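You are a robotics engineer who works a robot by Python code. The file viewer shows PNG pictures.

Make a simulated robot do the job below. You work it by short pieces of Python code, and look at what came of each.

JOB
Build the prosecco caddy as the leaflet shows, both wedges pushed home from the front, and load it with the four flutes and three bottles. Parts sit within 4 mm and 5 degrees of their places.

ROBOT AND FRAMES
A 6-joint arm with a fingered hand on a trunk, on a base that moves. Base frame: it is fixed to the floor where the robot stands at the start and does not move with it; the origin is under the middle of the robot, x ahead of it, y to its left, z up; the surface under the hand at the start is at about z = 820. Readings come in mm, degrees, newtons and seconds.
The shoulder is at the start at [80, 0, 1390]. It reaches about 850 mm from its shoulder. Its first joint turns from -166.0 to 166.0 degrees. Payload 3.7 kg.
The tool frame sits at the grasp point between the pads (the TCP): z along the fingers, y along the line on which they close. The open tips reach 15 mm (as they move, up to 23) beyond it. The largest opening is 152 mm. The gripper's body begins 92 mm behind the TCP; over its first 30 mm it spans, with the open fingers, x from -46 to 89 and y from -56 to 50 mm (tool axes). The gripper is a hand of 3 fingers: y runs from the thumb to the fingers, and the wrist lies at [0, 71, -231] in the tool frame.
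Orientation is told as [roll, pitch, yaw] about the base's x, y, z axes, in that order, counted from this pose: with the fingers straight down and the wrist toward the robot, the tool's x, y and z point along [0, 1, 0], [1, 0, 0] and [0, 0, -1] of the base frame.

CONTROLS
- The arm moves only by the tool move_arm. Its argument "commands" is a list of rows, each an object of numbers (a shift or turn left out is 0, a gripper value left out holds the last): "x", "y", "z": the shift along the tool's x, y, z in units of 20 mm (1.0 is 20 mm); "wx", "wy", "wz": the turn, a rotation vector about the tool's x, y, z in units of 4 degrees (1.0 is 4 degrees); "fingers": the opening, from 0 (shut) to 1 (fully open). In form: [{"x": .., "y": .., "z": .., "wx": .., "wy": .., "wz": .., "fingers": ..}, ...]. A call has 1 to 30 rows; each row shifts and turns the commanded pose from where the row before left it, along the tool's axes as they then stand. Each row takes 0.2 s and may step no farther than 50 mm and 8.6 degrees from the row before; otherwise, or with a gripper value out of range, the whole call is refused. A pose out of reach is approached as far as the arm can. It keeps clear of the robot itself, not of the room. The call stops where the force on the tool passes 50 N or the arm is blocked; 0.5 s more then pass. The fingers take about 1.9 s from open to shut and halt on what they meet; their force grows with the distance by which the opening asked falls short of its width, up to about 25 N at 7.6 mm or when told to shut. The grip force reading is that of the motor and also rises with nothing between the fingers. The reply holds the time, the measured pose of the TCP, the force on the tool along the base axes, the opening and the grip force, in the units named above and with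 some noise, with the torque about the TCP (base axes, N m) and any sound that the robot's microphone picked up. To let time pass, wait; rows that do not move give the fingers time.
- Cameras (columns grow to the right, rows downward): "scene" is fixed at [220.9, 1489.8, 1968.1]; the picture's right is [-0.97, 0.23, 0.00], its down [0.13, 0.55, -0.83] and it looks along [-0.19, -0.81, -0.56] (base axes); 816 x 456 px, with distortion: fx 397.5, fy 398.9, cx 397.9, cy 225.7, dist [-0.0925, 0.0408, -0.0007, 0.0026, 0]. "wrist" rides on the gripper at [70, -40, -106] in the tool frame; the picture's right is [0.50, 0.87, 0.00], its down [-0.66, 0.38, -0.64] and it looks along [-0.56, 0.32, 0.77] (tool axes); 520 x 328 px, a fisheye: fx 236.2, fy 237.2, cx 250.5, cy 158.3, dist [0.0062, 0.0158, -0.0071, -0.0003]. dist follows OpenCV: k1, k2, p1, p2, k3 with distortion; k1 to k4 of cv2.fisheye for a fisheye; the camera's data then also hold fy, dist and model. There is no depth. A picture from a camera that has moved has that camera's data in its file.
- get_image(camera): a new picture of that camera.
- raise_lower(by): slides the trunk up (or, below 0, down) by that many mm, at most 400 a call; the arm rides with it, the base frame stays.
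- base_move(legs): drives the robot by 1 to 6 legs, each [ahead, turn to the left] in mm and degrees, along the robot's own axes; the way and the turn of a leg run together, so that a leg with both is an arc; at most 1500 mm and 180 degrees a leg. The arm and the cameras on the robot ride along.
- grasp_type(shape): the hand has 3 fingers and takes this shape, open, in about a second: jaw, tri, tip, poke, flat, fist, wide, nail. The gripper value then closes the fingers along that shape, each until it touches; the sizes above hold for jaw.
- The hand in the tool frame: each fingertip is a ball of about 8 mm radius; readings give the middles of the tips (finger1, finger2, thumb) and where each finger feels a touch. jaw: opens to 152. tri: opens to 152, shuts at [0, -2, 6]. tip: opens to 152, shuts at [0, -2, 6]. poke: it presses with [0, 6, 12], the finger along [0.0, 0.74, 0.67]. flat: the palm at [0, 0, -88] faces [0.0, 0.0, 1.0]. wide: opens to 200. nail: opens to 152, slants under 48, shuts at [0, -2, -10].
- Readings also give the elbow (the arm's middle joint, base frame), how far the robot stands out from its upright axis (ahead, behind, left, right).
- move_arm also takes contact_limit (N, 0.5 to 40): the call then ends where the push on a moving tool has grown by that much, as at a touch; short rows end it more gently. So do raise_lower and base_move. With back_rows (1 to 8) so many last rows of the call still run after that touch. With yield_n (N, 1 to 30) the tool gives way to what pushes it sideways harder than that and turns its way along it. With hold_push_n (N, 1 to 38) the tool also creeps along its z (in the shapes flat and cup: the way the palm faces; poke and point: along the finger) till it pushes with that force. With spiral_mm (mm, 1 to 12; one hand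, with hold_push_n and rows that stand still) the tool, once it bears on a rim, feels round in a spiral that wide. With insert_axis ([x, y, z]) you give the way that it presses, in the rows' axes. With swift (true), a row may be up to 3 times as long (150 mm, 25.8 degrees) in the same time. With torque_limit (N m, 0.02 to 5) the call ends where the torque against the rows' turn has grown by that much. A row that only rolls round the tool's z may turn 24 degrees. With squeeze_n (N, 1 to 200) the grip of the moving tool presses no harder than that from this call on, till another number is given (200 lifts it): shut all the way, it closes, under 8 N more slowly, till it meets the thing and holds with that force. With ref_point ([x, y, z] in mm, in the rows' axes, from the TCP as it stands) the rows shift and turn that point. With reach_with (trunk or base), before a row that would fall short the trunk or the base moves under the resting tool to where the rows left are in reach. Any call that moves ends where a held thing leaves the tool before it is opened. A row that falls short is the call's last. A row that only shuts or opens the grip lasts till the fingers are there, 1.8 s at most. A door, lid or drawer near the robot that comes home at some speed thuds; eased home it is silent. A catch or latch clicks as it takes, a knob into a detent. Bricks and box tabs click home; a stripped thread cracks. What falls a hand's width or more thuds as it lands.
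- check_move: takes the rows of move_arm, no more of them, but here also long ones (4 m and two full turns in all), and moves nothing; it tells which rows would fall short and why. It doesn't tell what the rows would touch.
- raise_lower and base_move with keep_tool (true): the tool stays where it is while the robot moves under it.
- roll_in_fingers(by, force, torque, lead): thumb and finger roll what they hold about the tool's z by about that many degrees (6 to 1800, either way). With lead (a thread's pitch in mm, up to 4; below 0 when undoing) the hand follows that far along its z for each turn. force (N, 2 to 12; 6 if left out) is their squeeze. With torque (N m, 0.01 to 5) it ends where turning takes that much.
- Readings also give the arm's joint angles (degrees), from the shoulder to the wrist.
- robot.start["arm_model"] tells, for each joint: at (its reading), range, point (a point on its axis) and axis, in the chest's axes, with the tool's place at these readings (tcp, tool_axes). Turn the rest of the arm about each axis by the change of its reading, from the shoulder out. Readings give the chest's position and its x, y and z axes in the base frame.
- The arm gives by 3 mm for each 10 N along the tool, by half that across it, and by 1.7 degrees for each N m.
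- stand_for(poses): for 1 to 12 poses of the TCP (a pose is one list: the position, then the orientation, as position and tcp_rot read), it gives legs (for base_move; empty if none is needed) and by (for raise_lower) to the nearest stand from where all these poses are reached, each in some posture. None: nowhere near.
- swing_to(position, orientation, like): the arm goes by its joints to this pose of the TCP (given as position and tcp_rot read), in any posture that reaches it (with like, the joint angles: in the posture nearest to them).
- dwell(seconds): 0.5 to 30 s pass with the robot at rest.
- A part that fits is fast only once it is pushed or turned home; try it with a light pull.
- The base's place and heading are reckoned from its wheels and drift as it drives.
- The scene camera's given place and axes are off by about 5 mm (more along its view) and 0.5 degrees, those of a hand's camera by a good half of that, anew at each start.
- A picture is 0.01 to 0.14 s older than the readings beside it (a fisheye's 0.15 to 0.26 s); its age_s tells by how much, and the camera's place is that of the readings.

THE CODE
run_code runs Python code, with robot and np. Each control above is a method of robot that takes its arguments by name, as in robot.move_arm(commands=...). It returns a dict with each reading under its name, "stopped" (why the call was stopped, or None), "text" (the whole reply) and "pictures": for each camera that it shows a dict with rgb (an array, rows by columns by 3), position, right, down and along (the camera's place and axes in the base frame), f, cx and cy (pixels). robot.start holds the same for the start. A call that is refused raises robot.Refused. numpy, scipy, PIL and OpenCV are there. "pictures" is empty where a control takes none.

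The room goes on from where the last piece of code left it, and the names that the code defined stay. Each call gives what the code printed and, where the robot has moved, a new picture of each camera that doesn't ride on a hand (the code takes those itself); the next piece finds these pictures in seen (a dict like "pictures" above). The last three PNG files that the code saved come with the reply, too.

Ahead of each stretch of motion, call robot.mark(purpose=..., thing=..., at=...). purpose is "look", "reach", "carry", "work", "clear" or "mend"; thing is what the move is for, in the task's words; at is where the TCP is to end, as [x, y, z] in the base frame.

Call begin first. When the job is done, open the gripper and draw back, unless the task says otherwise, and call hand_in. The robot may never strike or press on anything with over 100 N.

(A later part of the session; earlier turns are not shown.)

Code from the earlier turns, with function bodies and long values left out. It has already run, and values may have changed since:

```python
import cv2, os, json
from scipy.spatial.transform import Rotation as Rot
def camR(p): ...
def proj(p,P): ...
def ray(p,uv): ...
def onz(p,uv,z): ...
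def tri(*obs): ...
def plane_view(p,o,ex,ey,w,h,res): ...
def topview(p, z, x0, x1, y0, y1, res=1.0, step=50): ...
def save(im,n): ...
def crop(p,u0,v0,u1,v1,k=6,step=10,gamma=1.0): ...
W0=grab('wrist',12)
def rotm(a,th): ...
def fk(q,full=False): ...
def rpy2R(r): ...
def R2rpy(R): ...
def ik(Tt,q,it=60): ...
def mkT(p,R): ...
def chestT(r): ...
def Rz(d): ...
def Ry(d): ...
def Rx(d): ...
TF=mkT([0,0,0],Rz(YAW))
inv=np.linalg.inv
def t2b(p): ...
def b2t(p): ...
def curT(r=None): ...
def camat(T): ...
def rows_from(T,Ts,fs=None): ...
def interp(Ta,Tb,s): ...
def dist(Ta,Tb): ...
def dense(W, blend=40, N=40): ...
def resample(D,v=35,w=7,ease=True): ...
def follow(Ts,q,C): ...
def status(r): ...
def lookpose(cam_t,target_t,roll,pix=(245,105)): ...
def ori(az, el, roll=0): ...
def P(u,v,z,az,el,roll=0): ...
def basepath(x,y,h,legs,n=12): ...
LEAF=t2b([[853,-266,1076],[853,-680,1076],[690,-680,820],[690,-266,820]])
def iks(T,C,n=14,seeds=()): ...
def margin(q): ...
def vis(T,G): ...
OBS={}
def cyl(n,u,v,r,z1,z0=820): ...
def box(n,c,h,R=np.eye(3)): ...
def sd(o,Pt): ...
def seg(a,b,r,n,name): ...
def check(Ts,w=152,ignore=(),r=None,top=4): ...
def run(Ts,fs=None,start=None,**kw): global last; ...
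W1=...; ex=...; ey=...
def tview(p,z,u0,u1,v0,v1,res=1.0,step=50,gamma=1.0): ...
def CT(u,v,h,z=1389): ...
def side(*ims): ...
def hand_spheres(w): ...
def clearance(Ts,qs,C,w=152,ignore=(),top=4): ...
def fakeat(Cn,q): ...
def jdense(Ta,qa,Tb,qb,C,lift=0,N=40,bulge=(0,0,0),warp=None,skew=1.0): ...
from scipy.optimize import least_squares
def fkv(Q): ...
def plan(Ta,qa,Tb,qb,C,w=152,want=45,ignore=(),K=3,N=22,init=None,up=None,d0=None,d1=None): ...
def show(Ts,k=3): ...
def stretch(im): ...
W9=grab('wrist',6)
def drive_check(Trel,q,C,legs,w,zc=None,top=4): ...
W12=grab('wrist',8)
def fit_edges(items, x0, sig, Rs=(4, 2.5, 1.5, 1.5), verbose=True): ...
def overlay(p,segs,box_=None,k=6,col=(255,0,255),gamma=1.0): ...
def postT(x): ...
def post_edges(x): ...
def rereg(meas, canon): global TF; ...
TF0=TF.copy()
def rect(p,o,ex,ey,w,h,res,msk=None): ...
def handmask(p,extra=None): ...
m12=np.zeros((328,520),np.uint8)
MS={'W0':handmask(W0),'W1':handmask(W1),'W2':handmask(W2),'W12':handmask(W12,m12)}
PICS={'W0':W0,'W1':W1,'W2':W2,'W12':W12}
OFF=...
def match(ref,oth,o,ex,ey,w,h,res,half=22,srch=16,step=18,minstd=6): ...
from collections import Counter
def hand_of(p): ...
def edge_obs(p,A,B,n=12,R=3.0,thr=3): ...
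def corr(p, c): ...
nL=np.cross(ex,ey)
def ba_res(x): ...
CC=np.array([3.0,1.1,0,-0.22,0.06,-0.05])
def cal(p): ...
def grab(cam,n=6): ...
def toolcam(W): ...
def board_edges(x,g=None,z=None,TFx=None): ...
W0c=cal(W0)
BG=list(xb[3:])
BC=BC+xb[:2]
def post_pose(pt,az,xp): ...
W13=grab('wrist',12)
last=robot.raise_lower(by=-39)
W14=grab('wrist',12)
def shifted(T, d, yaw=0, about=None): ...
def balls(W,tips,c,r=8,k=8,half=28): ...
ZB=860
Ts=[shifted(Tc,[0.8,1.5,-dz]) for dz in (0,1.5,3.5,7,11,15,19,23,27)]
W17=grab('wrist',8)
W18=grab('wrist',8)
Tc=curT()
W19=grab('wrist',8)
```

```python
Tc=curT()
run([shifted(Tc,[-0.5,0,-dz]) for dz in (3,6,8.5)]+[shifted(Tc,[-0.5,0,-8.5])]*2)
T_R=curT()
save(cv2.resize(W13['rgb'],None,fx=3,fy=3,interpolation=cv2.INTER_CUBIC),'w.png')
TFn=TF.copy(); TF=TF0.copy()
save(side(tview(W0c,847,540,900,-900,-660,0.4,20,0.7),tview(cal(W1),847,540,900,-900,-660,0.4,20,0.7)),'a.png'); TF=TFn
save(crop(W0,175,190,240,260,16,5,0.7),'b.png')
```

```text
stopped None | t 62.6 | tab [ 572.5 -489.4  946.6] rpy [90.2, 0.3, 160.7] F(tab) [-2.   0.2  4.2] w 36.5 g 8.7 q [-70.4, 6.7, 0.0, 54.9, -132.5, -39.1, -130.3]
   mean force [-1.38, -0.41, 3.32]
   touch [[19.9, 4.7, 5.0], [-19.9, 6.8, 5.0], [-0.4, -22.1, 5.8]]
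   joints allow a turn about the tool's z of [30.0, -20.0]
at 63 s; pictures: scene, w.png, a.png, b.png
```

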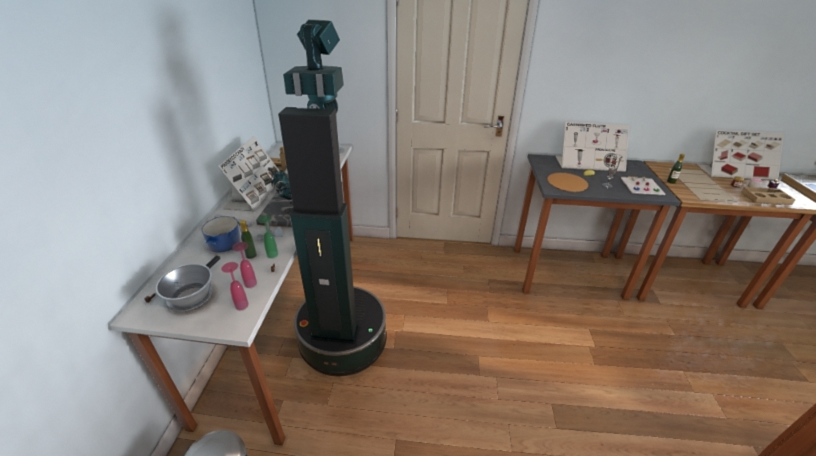

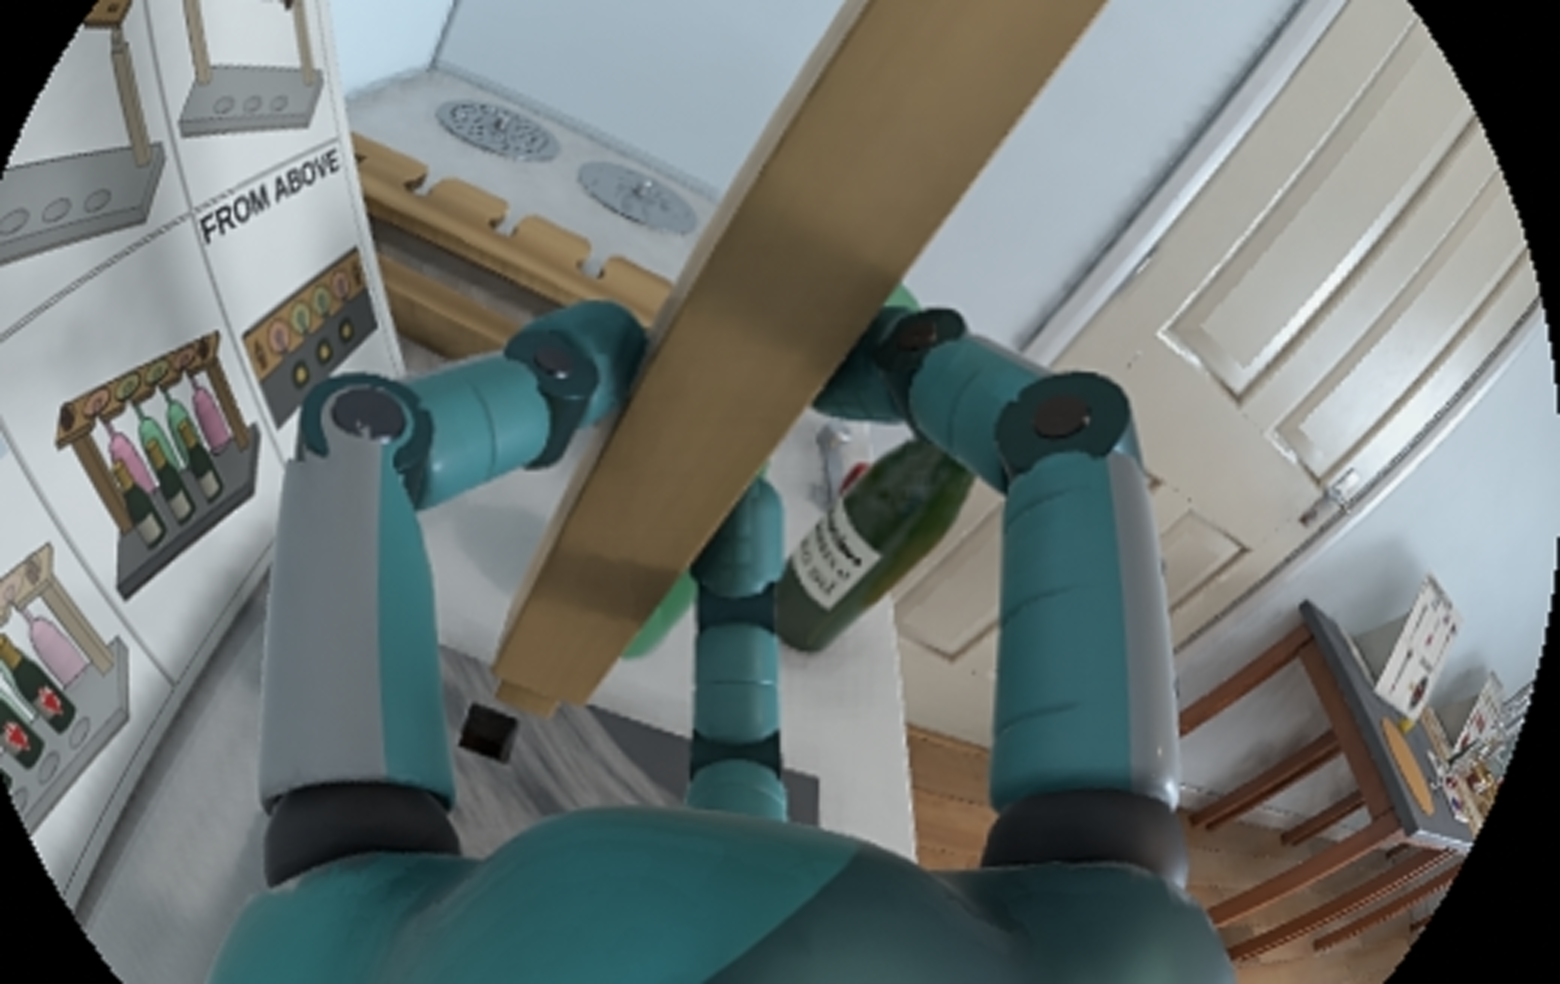

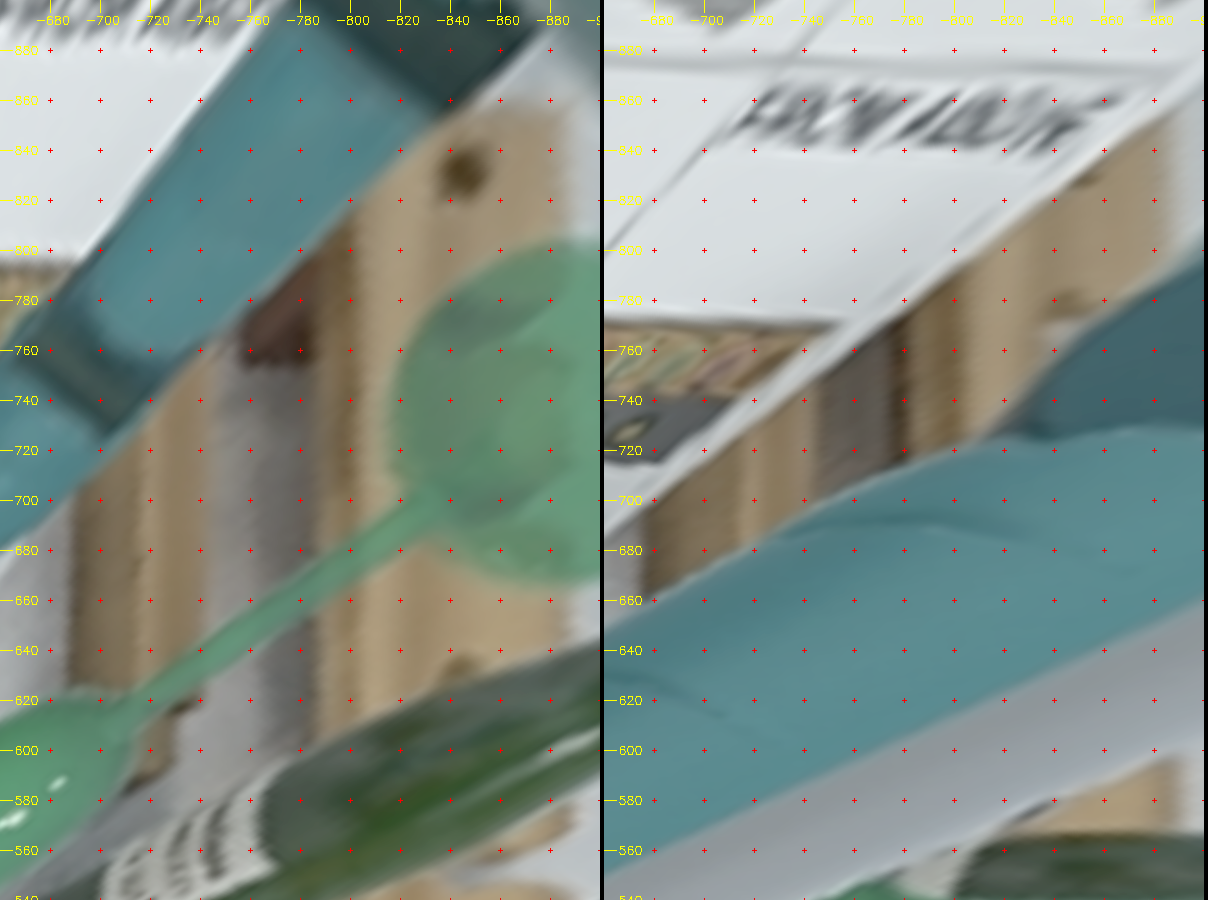

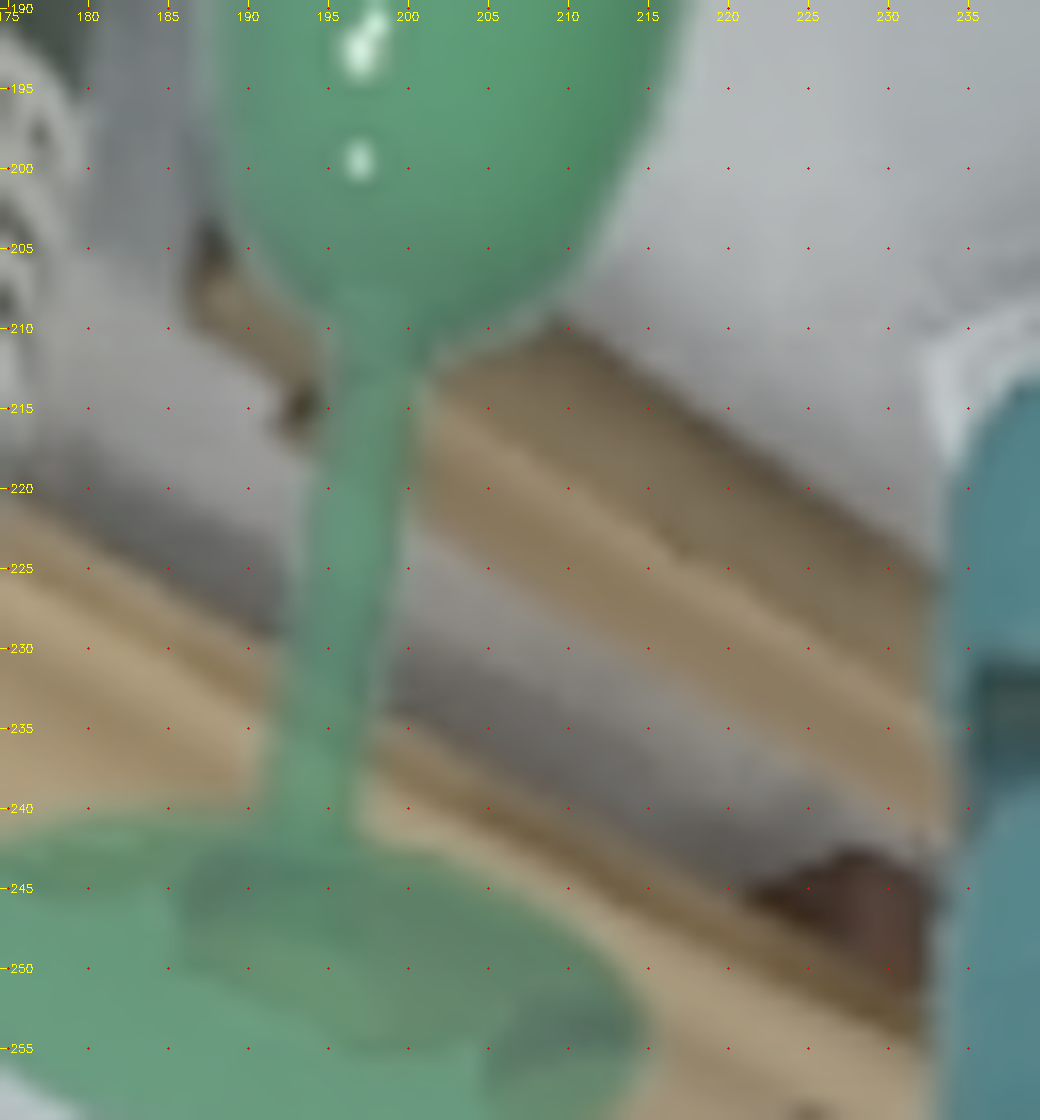

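```python
k=(W0c['position'][2]-860)/(W0c['position'][2]-849); c0=(inv(TF0)@np.r_[W0c['position'],1])[:2]
BC=c0+(BC-c0)*k; BG=[g*k for g in BG]
xb=fit_edges([(W0c,lambda x:board_edges(x[:3],x[3:],TFx=TF0))],[0,0,0.2]+BG,[3,3,1]+[2]*8,Rs=(1.8,1.5,1.5))
BG=list(xb[3:]); BC=BC+xb[:2]
SOCK={'L':np.array([BC[0]+BG[2],BC[1]+BG[3],ZB]),'R':np.array([BC[0]+BG[2],BC[1]-BG[3],ZB])}; print(BC,SOCK)
def okmask(W):
    rgb=W['rgb'].astype(int); teal=(rgb[...,1]-rgb[...,0]>14)&(rgb[...,2]-rgb[...,0]>14)&(rgb[...,0]<0.75*rgb[...,1])
    return ~(cv2.dilate((teal|(m12>0)).astype(np.uint8),np.ones((5,5),np.uint8))>0)
m13=np.zeros((328,520),np.uint8)
cv2.fillPoly(m13,[np.array([(146,210),(163,218),(163,233),(183,241),(196,236),(200,228),(229,240),(229,268),(180,270),(152,280)])],1); cv2.fillPoly(m13,[np.array([(262,245),(300,250),(300,274),(262,272)])],1)
W13['_ok']=m13>0
def bz(x): 
    return board_edges(x[:3],z=x[3])
x=fit_edges([(W13,bz)],[9,0,0,860],[10,10,2,0.01],Rs=(4,2.5,1.5))
x2=fit_edges([(W13,bz)],x,[10,10,2,10],Rs=(1.5,))
save(overlay(W13,bz(x),(130,190,300,290),8),'a.png')
save(side(crop(W13,95,0,150,140,7,10),crop(W12,60,40,190,200,6,10)),'b.png')
```

```text
fit [ -0.     0.     0.16  90.37 187.16  42.98 161.34   8.81 -46.24  81.54  25.74] sd [0.16 0.11 0.05 0.16 0.19 0.27 0.22 0.16 0.22 0.2  0.11] rms px 0.25 n 106
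[ 528.06907302 -329.28173179] {'L': array([ 571.04595643, -167.94239652,  860.        ]), 'R': array([ 571.04595643, -490.62106705,  860.        ])}
fit [  8.36  -1.81  -0.18 860.  ] sd [0.71 0.19 0.24 0.01] rms px 0.15 n 19
fit [  8.44  -1.52  -0.18 860.56] sd [0.74 0.42 0.25 0.71] rms px 0.13 n 19
at 63 s; pictures: a.png, b.png
```

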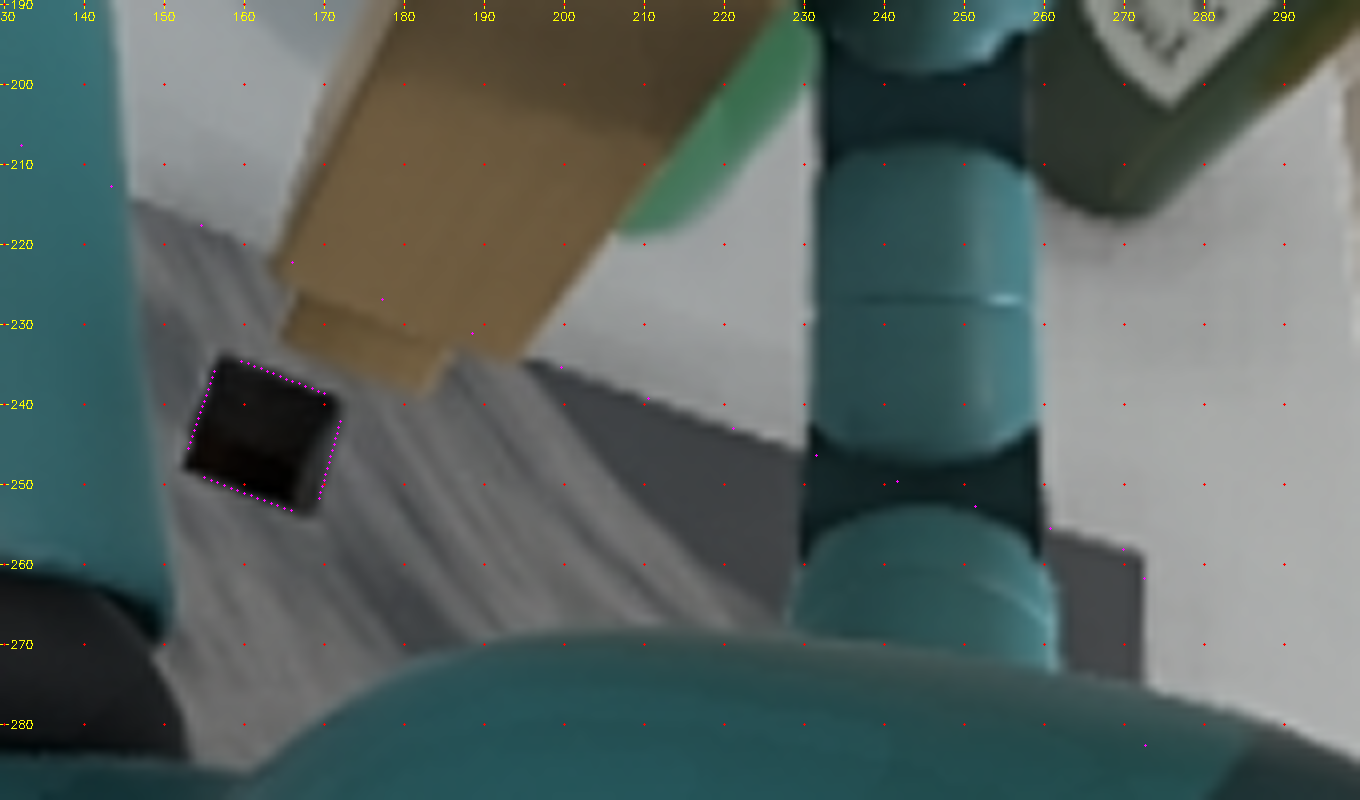

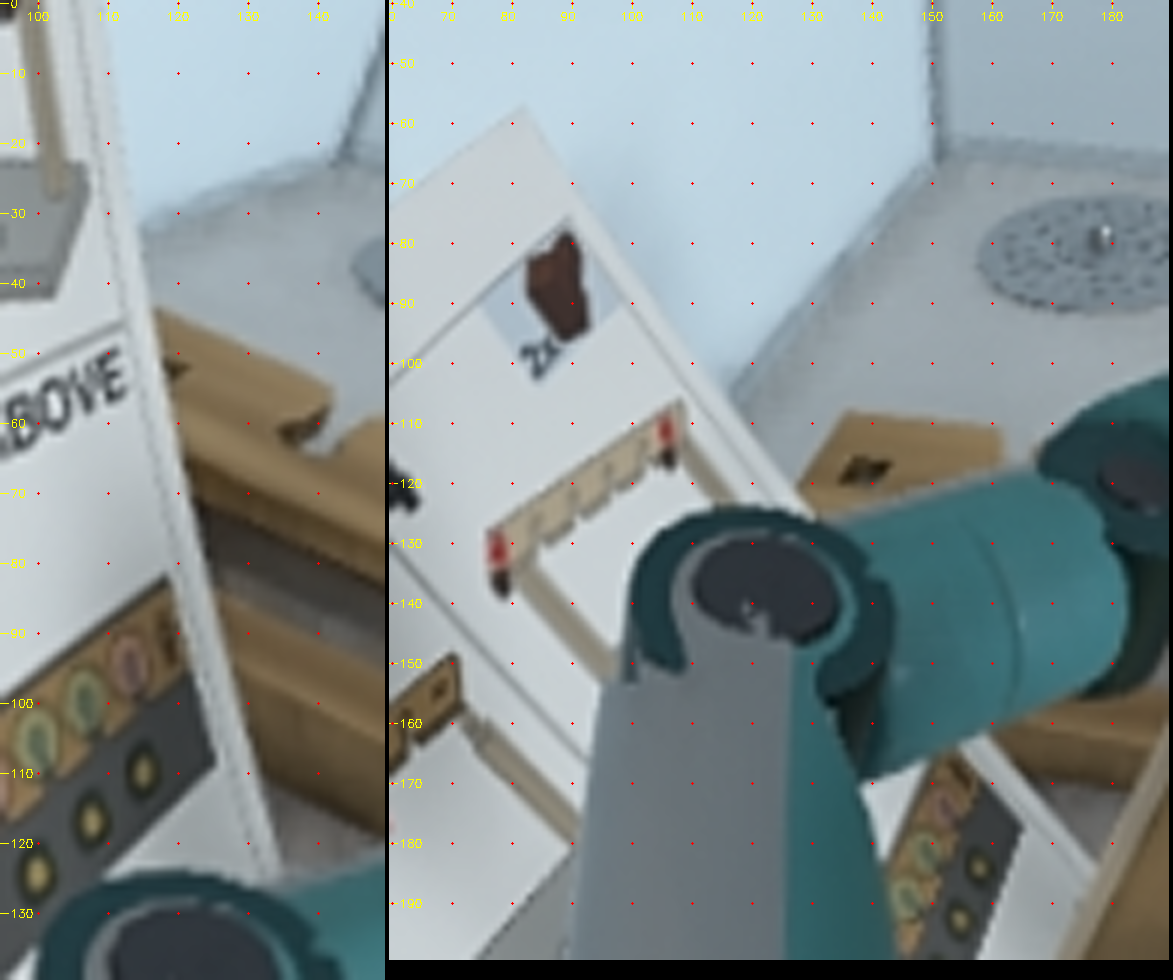

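```python
TF=TF@mkT([BC[0]+x[0],BC[1]+x[1],0],Rz(x[2]))@mkT([-BC[0],-BC[1],0],np.eye(3)); print('base',b2t(last['chest position']),last['robot x, y, heading'][2]-np.degrees(np.arctan2(TF[1,0],TF[0,0])))
def uncal(p):
    R=camR(p); R0=Rot.from_rotvec(CC[3:6],degrees=True).as_matrix()@R; q=dict(p); q['right'],q['down'],q['along']=R0; q['position']=np.array(p['position'])-R0.T@CC[:3]; return q
m12b=np.zeros((328,520),np.uint8); cv2.fillPoly(m12b,[np.array([(85,290),(88,220),(100,125),(200,97),(225,100),(283,0),(372,0),(300,100),(322,100),(378,125),(396,290),(415,327),(60,327)])],1)
for n,W in (('W13',W13),('W14',W14)):
    PICS[n]=uncal(W); MS[n]=handmask(W,m12b)|(m13>0 if n=='W13' else False); OFF[n]=TF@inv(TF0)
OFF['W12']=TF@inv(TF0)
Lm=match('W1',['W0','W2','W12','W13','W14'],LEAF[0]-20*ex-20*ey,ex,ey,460,350,0.8,half=18,srch=22,step=14)
Bm_=match('W0',['W1','W2','W13'],TF0[:3,:3]@[660,-100,858],-TF0[:3,1],-TF0[:3,0],460,260,0.8,half=12,srch=22,step=10)
print(Counter(k for X,o in Lm for k in o),Counter(k for X,o in Bm_ for k in o))
names=['W0','W1','W2','W12','W13','W14']; NF=len(names)
tracks=[(X,o,0) for X,o in Lm if len(o)>2]+[(X,o,0) for X,o in Lm if len(o)==2][::6]+[(X,o,1) for X,o in Bm_]
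def ba_res(x,zsig=0.7,intr=False):
    c=x[:6]; cams={}; k=6+6*NF
    for i,n in enumerate(names):
        cams[n]=corr(corr(PICS[n],c),x[6+6*i:12+6*i]); cams[n]['f']=cams[n]['f']*(1+x[k+10]/100); cams[n]['fy']=cams[n]['fy']*(1+x[k+10]/100)
    Fr={'W0':np.eye(4),'W1':np.eye(4)}
    for n,j in (('W2',k),('W12',k+3),('W13',k+3),('W14',k+3)): Fr[n]=OFF[n]@mkT([500,-500,0],np.eye(3))@mkT([x[j],x[j+1],0],Rz(x[j+2]))@mkT([-500,500,0],np.eye(3))
    nl=nL+x[k+7]*ex*0.01+x[k+8]*ey*0.01; dl=nl@LEAF.mean(0)+x[k+6]; r=[]
    for typ in (0,1):
        nrm,d=(nl,dl) if typ==0 else (np.array([0,0,1.]),x[k+9]); ref='W1' if typ==0 else 'W0'
        for n in names:
            if n==ref: continue
            tr=[o for X,o,t in tracks if t==typ and n in o]
            if not tr: continue
            rr_=ray(cams[ref],[o[ref] for o in tr]); o_=cams[ref]['position']; X=o_+rr_*((d-nrm@o_)/(rr_@nrm))[:,None]
            r.append((proj(cams[n],X@Fr[n][:3,:3].T+Fr[n][:3,3])-np.array([o[n] for o in tr])).ravel()/0.5)
    ba_res.parts=[(len(a)//2,round(float(np.median(np.abs(a))*.5),2)) for a in r]; ba_res.cams=cams; ba_res.plane=(nl,dl)
    r.append((c-[0,0,-1,0,0,0])/[2,2,2.5,.3,.3,.3]); r.append(x[6:k]/np.tile([.7,.7,.7,.15,.15,.15],NF)); r.append([(x[k+9]-860)/zsig,x[k+10]/(1 if intr else 0.001)])
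    return np.concatenate(r)
for zs,intr in ((50,False),(0.7,False),(0.7,True)):
    x0=np.zeros(6+6*NF+11); x0[-2]=858
    o=least_squares(lambda x:ba_res(x,zs,intr),x0,loss='soft_l1'); sdv=np.sqrt(np.diag(np.linalg.inv(o.jac.T@o.jac))); ba_res(o.x)
    print('cam',o.x[:6].round(2),sdv[:6].round(2),'cost',round(o.cost,1)); print(o.x[6:6+6*NF].reshape(NF,6).round(2)); print(o.x[6+6*NF:].round(2),ba_res.parts)
```

```text
base [ 216.89155151  -79.02547533 1437.1       ] -90.94143917788956
Counter({'W1': 445, 'W2': 445, 'W0': 114, 'W12': 96, 'W13': 89, 'W14': 61}) Counter({'W0': 60, 'W2': 54, 'W1': 52, 'W13': 5})
cam [ 2.25  0.34 -1.37 -0.06  0.14  0.02] [1.16 0.8  2.29 0.14 0.11 0.16] cost 274.9
[[ 0.08  0.01 -0.72 -0.46  0.02 -0.09]
 [ 0.17 -0.24  0.18 -0.04  0.    0.02]
 [-0.18  0.6   0.58  0.02 -0.04  0.04]
 [ 0.04 -0.6   1.23  0.08  0.    0.12]
 [-0.37  0.35 -0.33  0.06  0.04  0.01]
 [ 0.49 -0.05 -0.62  0.03 -0.   -0.09]]
[ -1.38   0.22  -0.66  -8.98   2.56  -0.24  -4.34   2.21  -5.12 847.06   0.  ] [(114, 0.08), (281, 0.06), (96, 0.1), (89, 0.2), (61, 0.21), (52, 0.16), (54, 0.16), (5, 0.28)]
cam [ 4.95  0.53 -8.   -0.1   0.13  0.07] [1.09 0.9  4.45 0.14 0.12 0.17] cost 283.1
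[[-0.11  0.22  0.26 -0.36 -0.08 -0.07]
 [-0.11 -0.02 -0.52 -0.04  0.04  0.02]
 [-0.15  0.45  0.44  0.03 -0.02  0.03]
 [-0.57  0.1   2.47  0.   -0.05  0.03]
 [ 0.46 -0.06 -0.61  0.07  0.13  0.02]
 [ 1.82 -0.88 -1.12  0.08  0.03 -0.01]]
[ -1.21  -0.46  -0.63  -3.09   1.41  -0.24 -18.65   2.22  -4.87 859.05   0.  ] [(114, 0.08), (281, 0.06), (96, 0.1), (89, 0.2), (61, 0.2), (52, 0.15), (54, 0.15), (5, 0.33)]
cam [ 4.68  0.91 -7.48 -0.24  0.27 -0.  ] [1.1  0.93 4.4  0.14 0.13 0.17] cost 280.5
[[-0.11  0.24  0.14 -0.19 -0.07 -0.09]
 [-0.09 -0.07 -0.47 -0.04  0.06  0.02]
 [-0.14  0.44  0.42  0.03 -0.01  0.02]
 [-0.64  0.21  3.4  -0.07 -0.02  0.03]
 [ 0.44 -0.04 -0.49  0.06  0.1   0.03]
 [ 2.13 -1.01 -1.04  0.12  0.   -0.02]]
[ -1.23  -0.39  -0.62  -4.33   0.85  -0.53 -19.14   2.28  -4.35 859.03   0.98] [(114, 0.09), (281, 0.06), (96, 0.11), (89, 0.19), (61, 0.2), (52, 0.16), (54, 0.16), (5, 0.33)]
at 63 s; pictures: none, as the robot has not moved
```

```python
def ba2(x): 
    r=ba_res(x,50,False); return np.r_[r,(x[6+6*NF+9]-855.5)/1.5,(x[2]+4.5)/1.0]
x0=np.zeros(6+6*NF+11); x0[-2]=856
o=least_squares(ba2,x0,loss='soft_l1'); ba_res(o.x); print(o.x[:6].round(2),o.x[6+6*NF:].round(2))
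CC=o.x[:6].copy(); ZB=856.5; cams=dict(ba_res.cams); nl,dl=ba_res.plane
for n in cams: cams[n].pop('_s',None); cams[n].pop('_ok',None)
def onplane(p,uv,n,d):
    r=ray(p,uv); o_=p['position']; return o_+r*((d-n@o_)/(r@n))[:,None]
b0=lambda X:(np.asarray(X)-TF0[:3,3])@TF0[:3,:3]
print('leaflet right edge',b0(onplane(cams['W1'],[(365,33),(361,100),(351.5,180)],nl,dl)).round(1)); print('left',b0(onplane(cams['W1'],[(113,3),(137,234)],nl,dl)).round(1),b0(onplane(cams['W0'],[(473,265),(233,211)],nl,dl)).round(1))
W0c=cams['W0']; W0c['_ok']=MS['W0']; 
k=(W0c['position'][2]-ZB)/(1154.3-860); c0=b0(W0c['position'])[:2]; BC=c0+(BC-np.array([375,-359]))*k; BG=[g*k for g in BG]
xb=fit_edges([(W0c,lambda x:board_edges(x[:3],x[3:],TFx=TF0))],[0,0,0.2]+BG,[3,3,1]+[2]*8,Rs=(3,1.8,1.5,1.5))
BG=list(xb[3:]); BC=BC+xb[:2]; BTH=xb[2]
SOCK={'L':np.array([BC[0]+BG[2],BC[1]+BG[3],ZB]),'R':np.array([BC[0]+BG[2],BC[1]-BG[3],ZB])}; print(BC,SOCK)
W13n=cams['W13']; W13n['_ok']=m13>0
x=fit_edges([(W13n,bz)],[0,0,0,ZB],[10,10,2,0.01],Rs=(5,2.5,1.5))
for n,a,b in [('fluteGR foot',(192,251),(457.5,182)),('bottleR2 top',(150,263.5),(468.5,169))]:
    X,e=tri((cams['W0'],a),(cams['W1'],b)); print(n,b0(X).round(1),e)
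print('fluteGR rim',b0(onz(cams['W0'],(208.7,154.5),821)).round(1),'R1 top',b0(onz(cams['W1'],(501,234.5),1012)).round(1))
print('post1',b0(onz(cams['W0'],[(201,214.2),(230,232.5),(201,222.5),(230,241),(193,216.5)],848)).round(1))
```

```text
[ 3.6   0.45 -4.39 -0.08  0.14  0.05] [ -1.32  -0.08  -0.64  -6.27   2.04  -0.24 -11.24   2.21  -5.01 852.83   0.  ]
leaflet right edge [[ 832.3 -681.4 1087. ]
 [ 766.5 -676.6  971. ]
 [ 684.1 -678.3  826.2]]
left [[ 832.  -261.8 1067.6]
 [ 693.6 -264.7  824.4]] [[ 842.  -263.7 1085.4]
 [ 684.8 -673.2  827.2]]
fit [  1.25  -2.39   0.24  92.81 191.75  44.04 165.38   9.07 -47.59  83.43  26.35] sd [0.16 0.12 0.05 0.16 0.21 0.29 0.23 0.17 0.23 0.21 0.12] rms px 0.27 n 106
[ 531.0205608  -326.77386167] {'L': array([ 575.05897738, -161.39589137,  856.5       ]), 'R': array([ 575.05897738, -492.15183197,  856.5       ])}
fit [ -4.08   0.16   0.08 856.5 ] sd [0.74 0.19 0.25 0.01] rms px 0.31 n 19
fluteGR foot [ 535.8 -593.9 1018.7] [0.7, 0.7]
bottleR2 top [ 534.4 -709.6 1012.3] [1.3, 1.3]
fluteGR rim [[ 535.  -594.7  821. ]] R1 top [[ 433.  -636.6 1012. ]]
post1 [[ 628.5 -718.4  848. ]
 [ 725.6 -721.2  848. ]
 [ 650.7 -744.5  848. ]
 [ 756.5 -751.5  848. ]
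 [ 622.8 -740.6  848. ]]
at 63 s; pictures: none, as the robot has not moved
```

```python
TF=TF@mkT([BC[0]+x[0],BC[1]+x[1],0],Rz(x[2]))@mkT([-BC[0],-BC[1],0],np.eye(3))
def stand(r=None):
    Ct=inv(TF)@chestT(r or last); return np.array([Ct[0,3],Ct[1,3],np.degrees(np.arctan2(Ct[1,0],Ct[0,0])),Ct[2,3]]).round(1)
print('stand',stand())
pcam=toolcam(W9)
for n,uv in (('knuckle 58',(108,135)),('distal 58',(168.5,113.5)),('knuckle 36',(124,138)),('knuckle open',(88,135)),('knuckle shut',(147,143))): print(n,onplane(pcam,uv,np.array([1.,0,0]),9.5).round(1))
print('base',onplane(pcam,[(88,272),(150,262),(88,292)],np.array([1.,0,0]),5).round(1))
def flute(n,u,v): cyl(n,u,v,27,950); cyl(n+'foot',u,v,36,1020,1005); cyl(n+'stem',u,v,6,1010)
def bottle(n,u,v): cyl(n,u,v,26,960); cyl(n+'neck',u,v,13,1014)
def drop(n):
    for k in [k for k in OBS if k in (n,n+'foot',n+'stem',n+'neck')]: del OBS[k]
flute('fluteGR',535.5,-594); bottle('bottleR2',534,-710); bottle('bottleR1',433,-637)
flute('fluteGL',459,99); bottle('bottleL',558,114); flute('fluteP1',479,300); flute('fluteP2',464,428)
box('board',[BC[0],BC[1],838.5],[93,192,18]); box('table',[648,-290,806],[292,900,15])
box('leaflet',[763,-470,955],[4,208,152],Ry(29.6))
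box('postR',[SOCK['R'][0],SOCK['R'][1],985],[13.5,13.5,130])
box('rack',[650,-832,850],[192,40,22])
HELD=[]
TP1=TF@mkT([692,-741,840],Rx(5)@ori(-2,90)); print((inv(TF)@TP1).round(2))
TL=P(570,-168,927,0,0); TRK=P(648,-845,872,0,90)
for st in [(215,-520,-20),(225,-560,-30),(225,-600,-30),(230,-560,0),(215,-600,-45),(240,-520,-10)]:
    print('stand',st)
    for n,T,q,w in (('p1',TP1,[20,43,0,46,37,-100,70],55),('left',TL,[-90,10,0,70,60,30,30],40),('rack',TRK,[20,43,0,38,33,-105,56],120)):
        for z in (1300,1350,1400):
            Cn=CT(*st,z); s_,e=ik(inv(Cn)@T,q)
            if e<0.5: print('  ',n,z,s_.round(0),margin(s_).round(0),clearance([T],[s_],Cn,w,top=3,ignore=('table','board','rack')))
```

```text
stand [ 221.3  -78.8  -90.8 1437.1]
knuckle 58 [[  9.5 -62.9 -44.2]]
distal 58 [[  9.5 -45.7 -14.8]]
knuckle 36 [[  9.5 -56.8 -42.1]]
knuckle open [[  9.5 -69.6 -48.5]]
knuckle shut [[  9.5 -47.7 -39.6]]
base [[  5.  -48.8 -92. ]
 [  5.  -32.6 -82.5]
 [  5.  -47.1 -97.3]]
[[   1.     -0.03    0.    692.  ]
 [  -0.03   -1.      0.09 -741.  ]
 [  -0.     -0.09   -1.    840.  ]
 [   0.      0.      0.      1.  ]]
stand (215, -520, -20)
   p1 1350 [  15.   36.    0.   55.   40. -114.   66.] 1.0 [('bottleR2neck', (-3, 'elbow', 0)), ('leaflet', (7, 'thumbbase', 0)), ('bottleR1neck', (39, 'upper', 0))]
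   p1 1400 [  15.   39.    0.   37.   37. -102.   56.] 12.0 [('leaflet', (7, 'thumbbase', 0)), ('bottleR2neck', (42, 'elbow', 0)), ('column', (81, 'upper', 0))]
   left 1300 [-101.    3.    0.   88.   90.   41.   -0.] 14.0 [('column', (64, 'elbow', 0)), ('bottleR1', (114, 'upper', 0)), ('bottleR1neck', (122, 'upper', 0))]
   left 1350 [-101.    5.    0.   74.   77.   42.   17.] 13.0 [('column', (64, 'elbow', 0)), ('bottleR1', (129, 'upper', 0)), ('pot', (133, 'thumb', 0))]
   left 1400 [-101.    9.    0.   56.   64.   47.   35.] 8.0 [('column', (64, 'upper', 0)), ('pot', (133, 'thumb', 0)), ('leaflet', (146, 'finger', 0))]
   rack 1400 [  26.   43.    0.   38.   28. -110.   47.] 5.0 [('column', (81, 'upper', 0)), ('bottleR2neck', (83, 'elbow', 0)), ('bottleR2', (96, 'thumbbase', 0))]
stand (225, -560, -30)
   p1 1350 [   0.   29.    0.   68.   43. -115.   74.] 0.0 [('bottleR2neck', (-16, 'elbow', 0)), ('leaflet', (7, 'thumbbase', 0)), ('bottleR1neck', (22, 'upper', 0))]
   p1 1400 [   0.   30.    0.   55.   40. -106.   66.] 9.0 [('leaflet', (7, 'thumbbase', 0)), ('bottleR2neck', (18, 'elbow', 0)), ('bottleR1neck', (69, 'upper', 0))]
   left 1300 [-113.   12.    0.   76.   87.   43.    4.] 12.0 [('column', (41, 'upper', 0)), ('bottleR1', (109, 'upper', 0)), ('bottleR1neck', (110, 'upper', 0))]
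   left 1350 [-113.   15.    0.   60.   74.   45.   22.] 10.0 [('column', (35, 'upper', 0)), ('bottleR1', (133, 'upper', 0)), ('pot', (133, 'thumb', 0))]
   left 1400 [-113.   22.    0.   35.   60.   52.   43.] 3.0 [('column', (33, 'upper', 0)), ('pot', (133, 'thumb', 0)), ('leaflet', (146, 'finger', 0))]
stand (225, -600, -30)
   p1 1350 [  -4.   25.    0.   75.   45. -114.   80.] 1.0 [('bottleR2neck', (-12, 'elbow', 0)), ('leaflet', (7, 'thumbbase', 0)), ('bottleR1neck', (26, 'upper', 0))]
   p1 1400 [  -4.   26.    0.   63.   42. -105.   71.] 10.0 [('leaflet', (7, 'thumbbase', 0)), ('bottleR2neck', (14, 'elbow', 0)), ('bottleR2', (61, 'elbow', 0))]
   left 1300 [-114.   20.    0.   64.   84.   44.    9.] 11.0 [('column', (30, 'upper', 0)), ('bottleR1neck', (107, 'upper', 0)), ('bottleR1', (111, 'upper', 0))]
   left 1350 [-114.   24.    0.   45.   70.   47.   29.] 8.0 [('column', (30, 'upper', 0)), ('pot', (133, 'thumb', 0)), ('bottleR1neck', (141, 'upper', 0))]
stand (230, -560, 0)
   p1 1400 [  36.   32.    0.   51.   38. -108.   60.] 7.0 [('leaflet', (7, 'thumbbase', 0)), ('bottleR2neck', (21, 'elbow', 0)), ('fluteGRfoot', (68, 'elbow', 0))]
   left 1300 [-85.   4.   0.  86.  90.  45.   0.] 10.0 [('column', (81, 'upper', 0)), ('bottleR1', (101, 'upper', 0)), ('bottleR1neck', (107, 'upper', 0))]
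   left 1350 [-85.   7.   0.  72.  78.  46.  17.] 9.0 [('column', (81, 'upper', 0)), ('bottleR1', (119, 'upper', 0)), ('bottleR1neck', (123, 'upper', 0))]
   left 1400 [-85.  11.   0.  53.  66.  50.  34.] 5.0 [('column', (81, 'upper', 0)), ('pot', (133, 'thumb', 0)), ('leaflet', (146, 'finger', 0))]
stand (215, -600, -45)
   p1 1350 [ -22.   28.    0.   70.   45. -110.   81.] 5.0 [('bottleR2neck', (-2, 'elbow', 0)), ('leaflet', (7, 'thumbbase', 0)), ('bottleR2', (35, 'elbow', 0))]
   p1 1400 [ -22.   29.    0.   57.   42. -102.   72.] 13.0 [('leaflet', (7, 'thumbbase', 0)), ('bottleR2neck', (24, 'elbow', 0)), ('bottleR2', (70, 'elbow', 0))]
   left 1300 [-126.   24.    0.   57.   80.   42.   13.] 13.0 [('column', (-2, 'upper', 0)), ('bottleR1neck', (120, 'upper', 0)), ('bottleR1', (125, 'upper', 0))]
   left 1350 [-126.   31.    0.   33.   63.   47.   37.] 8.0 [('column', (-3, 'upper', 0)), ('pot', (133, 'thumb', 0)), ('leaflet', (146, 'finger', 0))]
stand (240, -520, -10)
   p1 1400 [  29.   35.    0.   46.   36. -108.   56.] 7.0 [('leaflet', (7, 'thumbbase', 0)), ('bottleR2neck', (28, 'elbow', 0)), ('fluteGRfoot', (67, 'elbow', 0))]
   left 1300 [-96.  -0.   0.  91.  91.  46.  -1.] 9.0 [('column', (74, 'elbow', 0)), ('bottleR1', (97, 'upper', 0)), ('bottleR1neck', (105, 'upper', 0))]
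   left 1350 [-96.   2.   0.  78.  80.  47.  15.] 8.0 [('column', (74, 'elbow', 0)), ('bottleR1', (113, 'upper', 0)), ('bottleR1neck', (118, 'upper', 0))]
   left 1400 [-96.   6.   0.  60.  69.  50.  31.] 5.0 [('column', (74, 'upper', 0)), ('pot', (133, 'thumb', 0)), ('bottleR1neck', (144, 'upper', 0))]
   rack 1400 [  39.   40.    0.   44.   27. -114.   46.] 1.0 [('bottleR2neck', (70, 'elbow', 0)), ('column', (81, 'upper', 0)), ('bottleR2', (96, 'thumbbase', 0))]
at 63 s; pictures: none, as the robot has not moved
```

```python
def hand_spheres(w):
    r=8.4+w/2; S=[]
    S+=seg([0,25,-177],[0,0,-135],48,3,'palm')+seg([72,-41,-108],[50,-28,-128],18,3,'camera')
    kr=np.interp(w,[0,36,58,152],[49,57,63,70]); dr=np.interp(w,[0,58,152],[22,45.7,80]); dz=np.interp(w,[0,58,152],[-13,-15,-18])
    for d,n in (((0.866,0.5),'finger'),((-0.866,0.5),'finger'),((0,-1),'thumb')):
        f=lambda a,z:np.array([d[0]*a,d[1]*a,z])
        S+=seg(f(r,6),f(dr,dz),9,3,n)+seg(f(dr,dz),f(kr,-44),10.5,4,n+'mid')+seg(f(kr,-44),f(40,-95),11,5,n+'base')
    return S
C=chestT(last); q0=np.array(last['joint angles']); st=stand()
Tr=curT()@mkT([8,0,-50],np.eye(3)); qr,e=ik(inv(C)@Tr,q0); print(qr.round(0))
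legs=[(450,0)]
Cf=CT(st[0]+450*np.cos(np.radians(st[2])),st[1]-450,st[2],st[3])
for par in [(690,-745,1050,-2,70),(700,-750,1030,-2,72),(700,-750,1010,-2,75)]:
    Tl=P(*par); ql,e=ik(inv(Cf)@Tl,[-60,40,0,60,40,-100,70]); print(par,ql.round(0),round(e,1))
    drive_check(inv(Cf)@Tl,ql,C,legs,68,top=5)
    print(proj(camat(Tl),t2b([[600,-731,848],[700,-734,848],[870,-738,848],[650,-835,872]])).round(0).tolist())
for z in (1380,1400,1420):
    Cn=Cf.copy(); Cn[2,3]=z; s_,e=ik(inv(Cn)@TP1,[-60,40,0,60,40,-100,70]); print(z,s_.round(0),round(e,1),clearance([TP1],[s_],Cn,58,top=3,ignore=('table','board')))
```

```text
[ -80.    3.    0.   61. -120.  -44. -141.]
(690, -745, 1050, -2, 70) [ -63.   30.    0.   91.   49. -114.   82.] 0.0
drive end [ 215. -529.  -91.] [('postR', (26, 'fingerbase', -91)), ('colU', (35, '', -91)), ('fluteGRfoot', (63, 'fingerbase', -91)), ('leaflet', (65, 'finger', -91)), ('column', (81, 'upper', -91))]
[[190.0, 150.0], [221.0, 88.0], [278.0, -17.0], [272.0, 152.0]]
(700, -750, 1030, -2, 72) [ -64.   32.    0.   84.   47. -112.   78.] 0.0
drive end [ 215. -529.  -91.] [('colU', (35, '', -91)), ('postR', (37, 'fingerbase', -91)), ('leaflet', (45, 'finger', -91)), ('fluteGRfoot', (62, 'fingerbase', -91)), ('column', (81, 'upper', -91))]
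[[186.0, 156.0], [217.0, 90.0], [279.0, -22.0], [271.0, 159.0]]
(700, -750, 1010, -2, 75) [ -64.   33.    0.   78.   45. -110.   77.] 0.0
drive end [ 215. -529.  -91.] [('postR', (30, 'fore', -91)), ('leaflet', (34, 'finger', -91)), ('colU', (35, '', -91)), ('fluteGRfoot', (57, 'fingerbase', -91)), ('column', (81, 'upper', -91))]
[[187.0, 155.0], [220.0, 86.0], [289.0, -34.0], [277.0, 160.0]]
1380 [-66.  52.   0.  16.  40. -90.  59.] 29.7 [('rack', (6, 'fingerbase', 0)), ('leaflet', (9, 'thumbmid', 0)), ('bottleR2neck', (74, 'elbow', 0))]
1400 [-66.  46.   0.  25.  39. -92.  61.] 19.2 [('rack', (6, 'fingerbase', 0)), ('leaflet', (9, 'thumbmid', 0)), ('bottleR2neck', (69, 'fore', 0))]
1420 [-66.  45.   0.  25.  39. -91.  60.] 30.1 [('rack', (6, 'fingerbase', 0)), ('leaflet', (9, 'thumbmid', 0)), ('bottleR2neck', (76, 'fore', 0))]
at 63 s; pictures: none, as the robot has not moved
```

```python
legs=[(480,0)]
Cf=CT(st[0]+480*np.cos(np.radians(st[2])),st[1]-480,st[2],st[3])
for z in (1340,1360,1380,1395):
    Cn=Cf.copy(); Cn[2,3]=z; s_,e=ik(inv(Cn)@TP1,[-60,40,0,60,40,-100,70]); print(z,s_.round(0),round(e,1),clearance([TP1],[s_],Cn,58,top=3,ignore=('table','board')))
Tl=P(704,-752,1040,-2,70); ql,e=ik(inv(Cf)@Tl,[-60,40,0,60,40,-100,70]); print(ql.round(0),e)
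drive_check(inv(Cf)@Tl,ql,C,legs,64,top=5)
Tl0=C@inv(Cf)@Tl
D=plan(Tr,qr,Tl0,ql,C,w=64,K=4,N=30,want=40)
Ts=resample(D,v=42,w=13); qs=check(Ts,w=64,r=fakeat(C,qr),top=6); show(Ts); print(qs[::3].round(0))
```

```text
1340 [ -69.   42.    0.   46.   43. -103.   74.] 0.0 [('rack', (6, 'fingerbase', 0)), ('leaflet', (9, 'thumbmid', 0)), ('bottleR2neck', (21, 'elbow', 0))]
1360 [-69.  43.   0.  39.  42. -98.  70.] 0.0 [('rack', (6, 'fingerbase', 0)), ('leaflet', (9, 'thumbmid', 0)), ('bottleR2neck', (36, 'elbow', 0))]
1380 [-69.  47.   0.  27.  42. -92.  64.] 0.0 [('rack', (6, 'fingerbase', 0)), ('leaflet', (9, 'thumbmid', 0)), ('bottleR2neck', (59, 'elbow', 0))]
1395 [-69.  50.   0.  16.  41. -86.  60.] 4.9 [('rack', (6, 'fingerbase', 0)), ('leaflet', (9, 'thumbmid', 0)), ('bottleR2neck', (81, 'fore', 0))]
[ -67.   30.    0.   89.   48. -110.   82.] 0.012628805976683167
drive end [ 214. -559.  -91.] [('colU', (35, '', -91)), ('postR', (41, 'fingerbase', -91)), ('leaflet', (49, 'finger', -91)), ('fluteGRfoot', (69, 'fingerbase', -91)), ('column', (81, 'upper', -91))]
rows 27 ikerr 0.0 margin 5.0 maxdq 12.0 qend [ -67.   30.    0.   89.   48. -110.   82.] [('postR', (31, 'finger', 0)), ('board', (33, 'fingerbase', 0)), ('leaflet', (40, 'finger', 22)), ('table', (69, 'fingerbase', 0)), ('column', (81, 'upper', 0)), ('fluteGRfoot', (108, 'finger', 0))]
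[[568, -435, 957], [580, -421, 963], [600, -411, 962], [623, -402, 962], [647, -392, 965], [667, -377, 973], [684, -356, 983], [698, -329, 999], [711, -290, 1026]]
[[ -81.    3.    0.   63. -118.  -46. -138.]
 [ -85.    5.    0.   70. -108.  -57. -119.]
 [ -86.    7.    0.   77.  -95.  -68.  -97.]
 [ -84.   10.    0.   83.  -80.  -79.  -75.]
 [ -82.   12.    0.   87.  -63.  -89.  -51.]
 [ -79.   14.    0.   92.  -41.  -99.  -25.]
 [ -77.   17.    0.   95.  -17. -106.    5.]
 [ -74.   21.    0.   96.    9. -109.   39.]
 [ -69.   27.    0.   92.   37. -109.   73.]]
at 63 s; pictures: none, as the robot has not moved
```

```python
robot.mark(purpose='clear',thing='right post',at=Tl0[:3,3].round().tolist())
T00=curT()
last=robot.move_arm(commands=[{'fingers':0.42},{}]); status(last)
W20=grab('wrist',6)
Dall=dense([T00,Tr],N=10)[:-1]+D
Ts=resample(Dall,v=30,w=13); print(len(Ts)); qs=check(Ts,w=64,top=3)
if last['width']>55:
    run(Ts,swift=True,start=T00)
W21=grab('wrist',8)
save(np.vstack([cv2.resize(W['rgb'],None,fx=2.5,fy=2.5,interpolation=cv2.INTER_CUBIC) for W in (W20,W21)]),'w.png')
```

```text
stopped None | t 65.0 | tab [ 568.8 -487.8  946.8] rpy [90.2, 0.3, 160.7] F(tab) [-0.2  0.9 -0.2] w 64.0 g 0.0 q [-70.4, 6.6, 0.0, 55.2, -132.5, -39.0, -130.4]
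   mean force [-0.16, -0.16, 0.26]
   joints allow a turn about the tool's z of [30.0, -10.0]
29
rows 29 ikerr 0.0 margin 5.0 maxdq 11.0 qend [ -67.   30.    0.   89.   48. -110.   82.] [('postR', (4, 'finger', 0)), ('board', (26, 'fingerbase', 0)), ('leaflet', (40, 'finger', 23))]
stopped None | t 71.4 | tab [ 710.4 -270.9 1039.6] rpy [19.7, 0.0, -113.3] F(tab) [ 0.  -0.9 -0.2] w 64.0 g 0.1 q [-67.0, 30.1, 0.0, 89.3, 47.9, -110.6, 82.3]
   joints allow a turn about the tool's z of [90.0, 0.0]
at 71 s; pictures: scene, w.png
```

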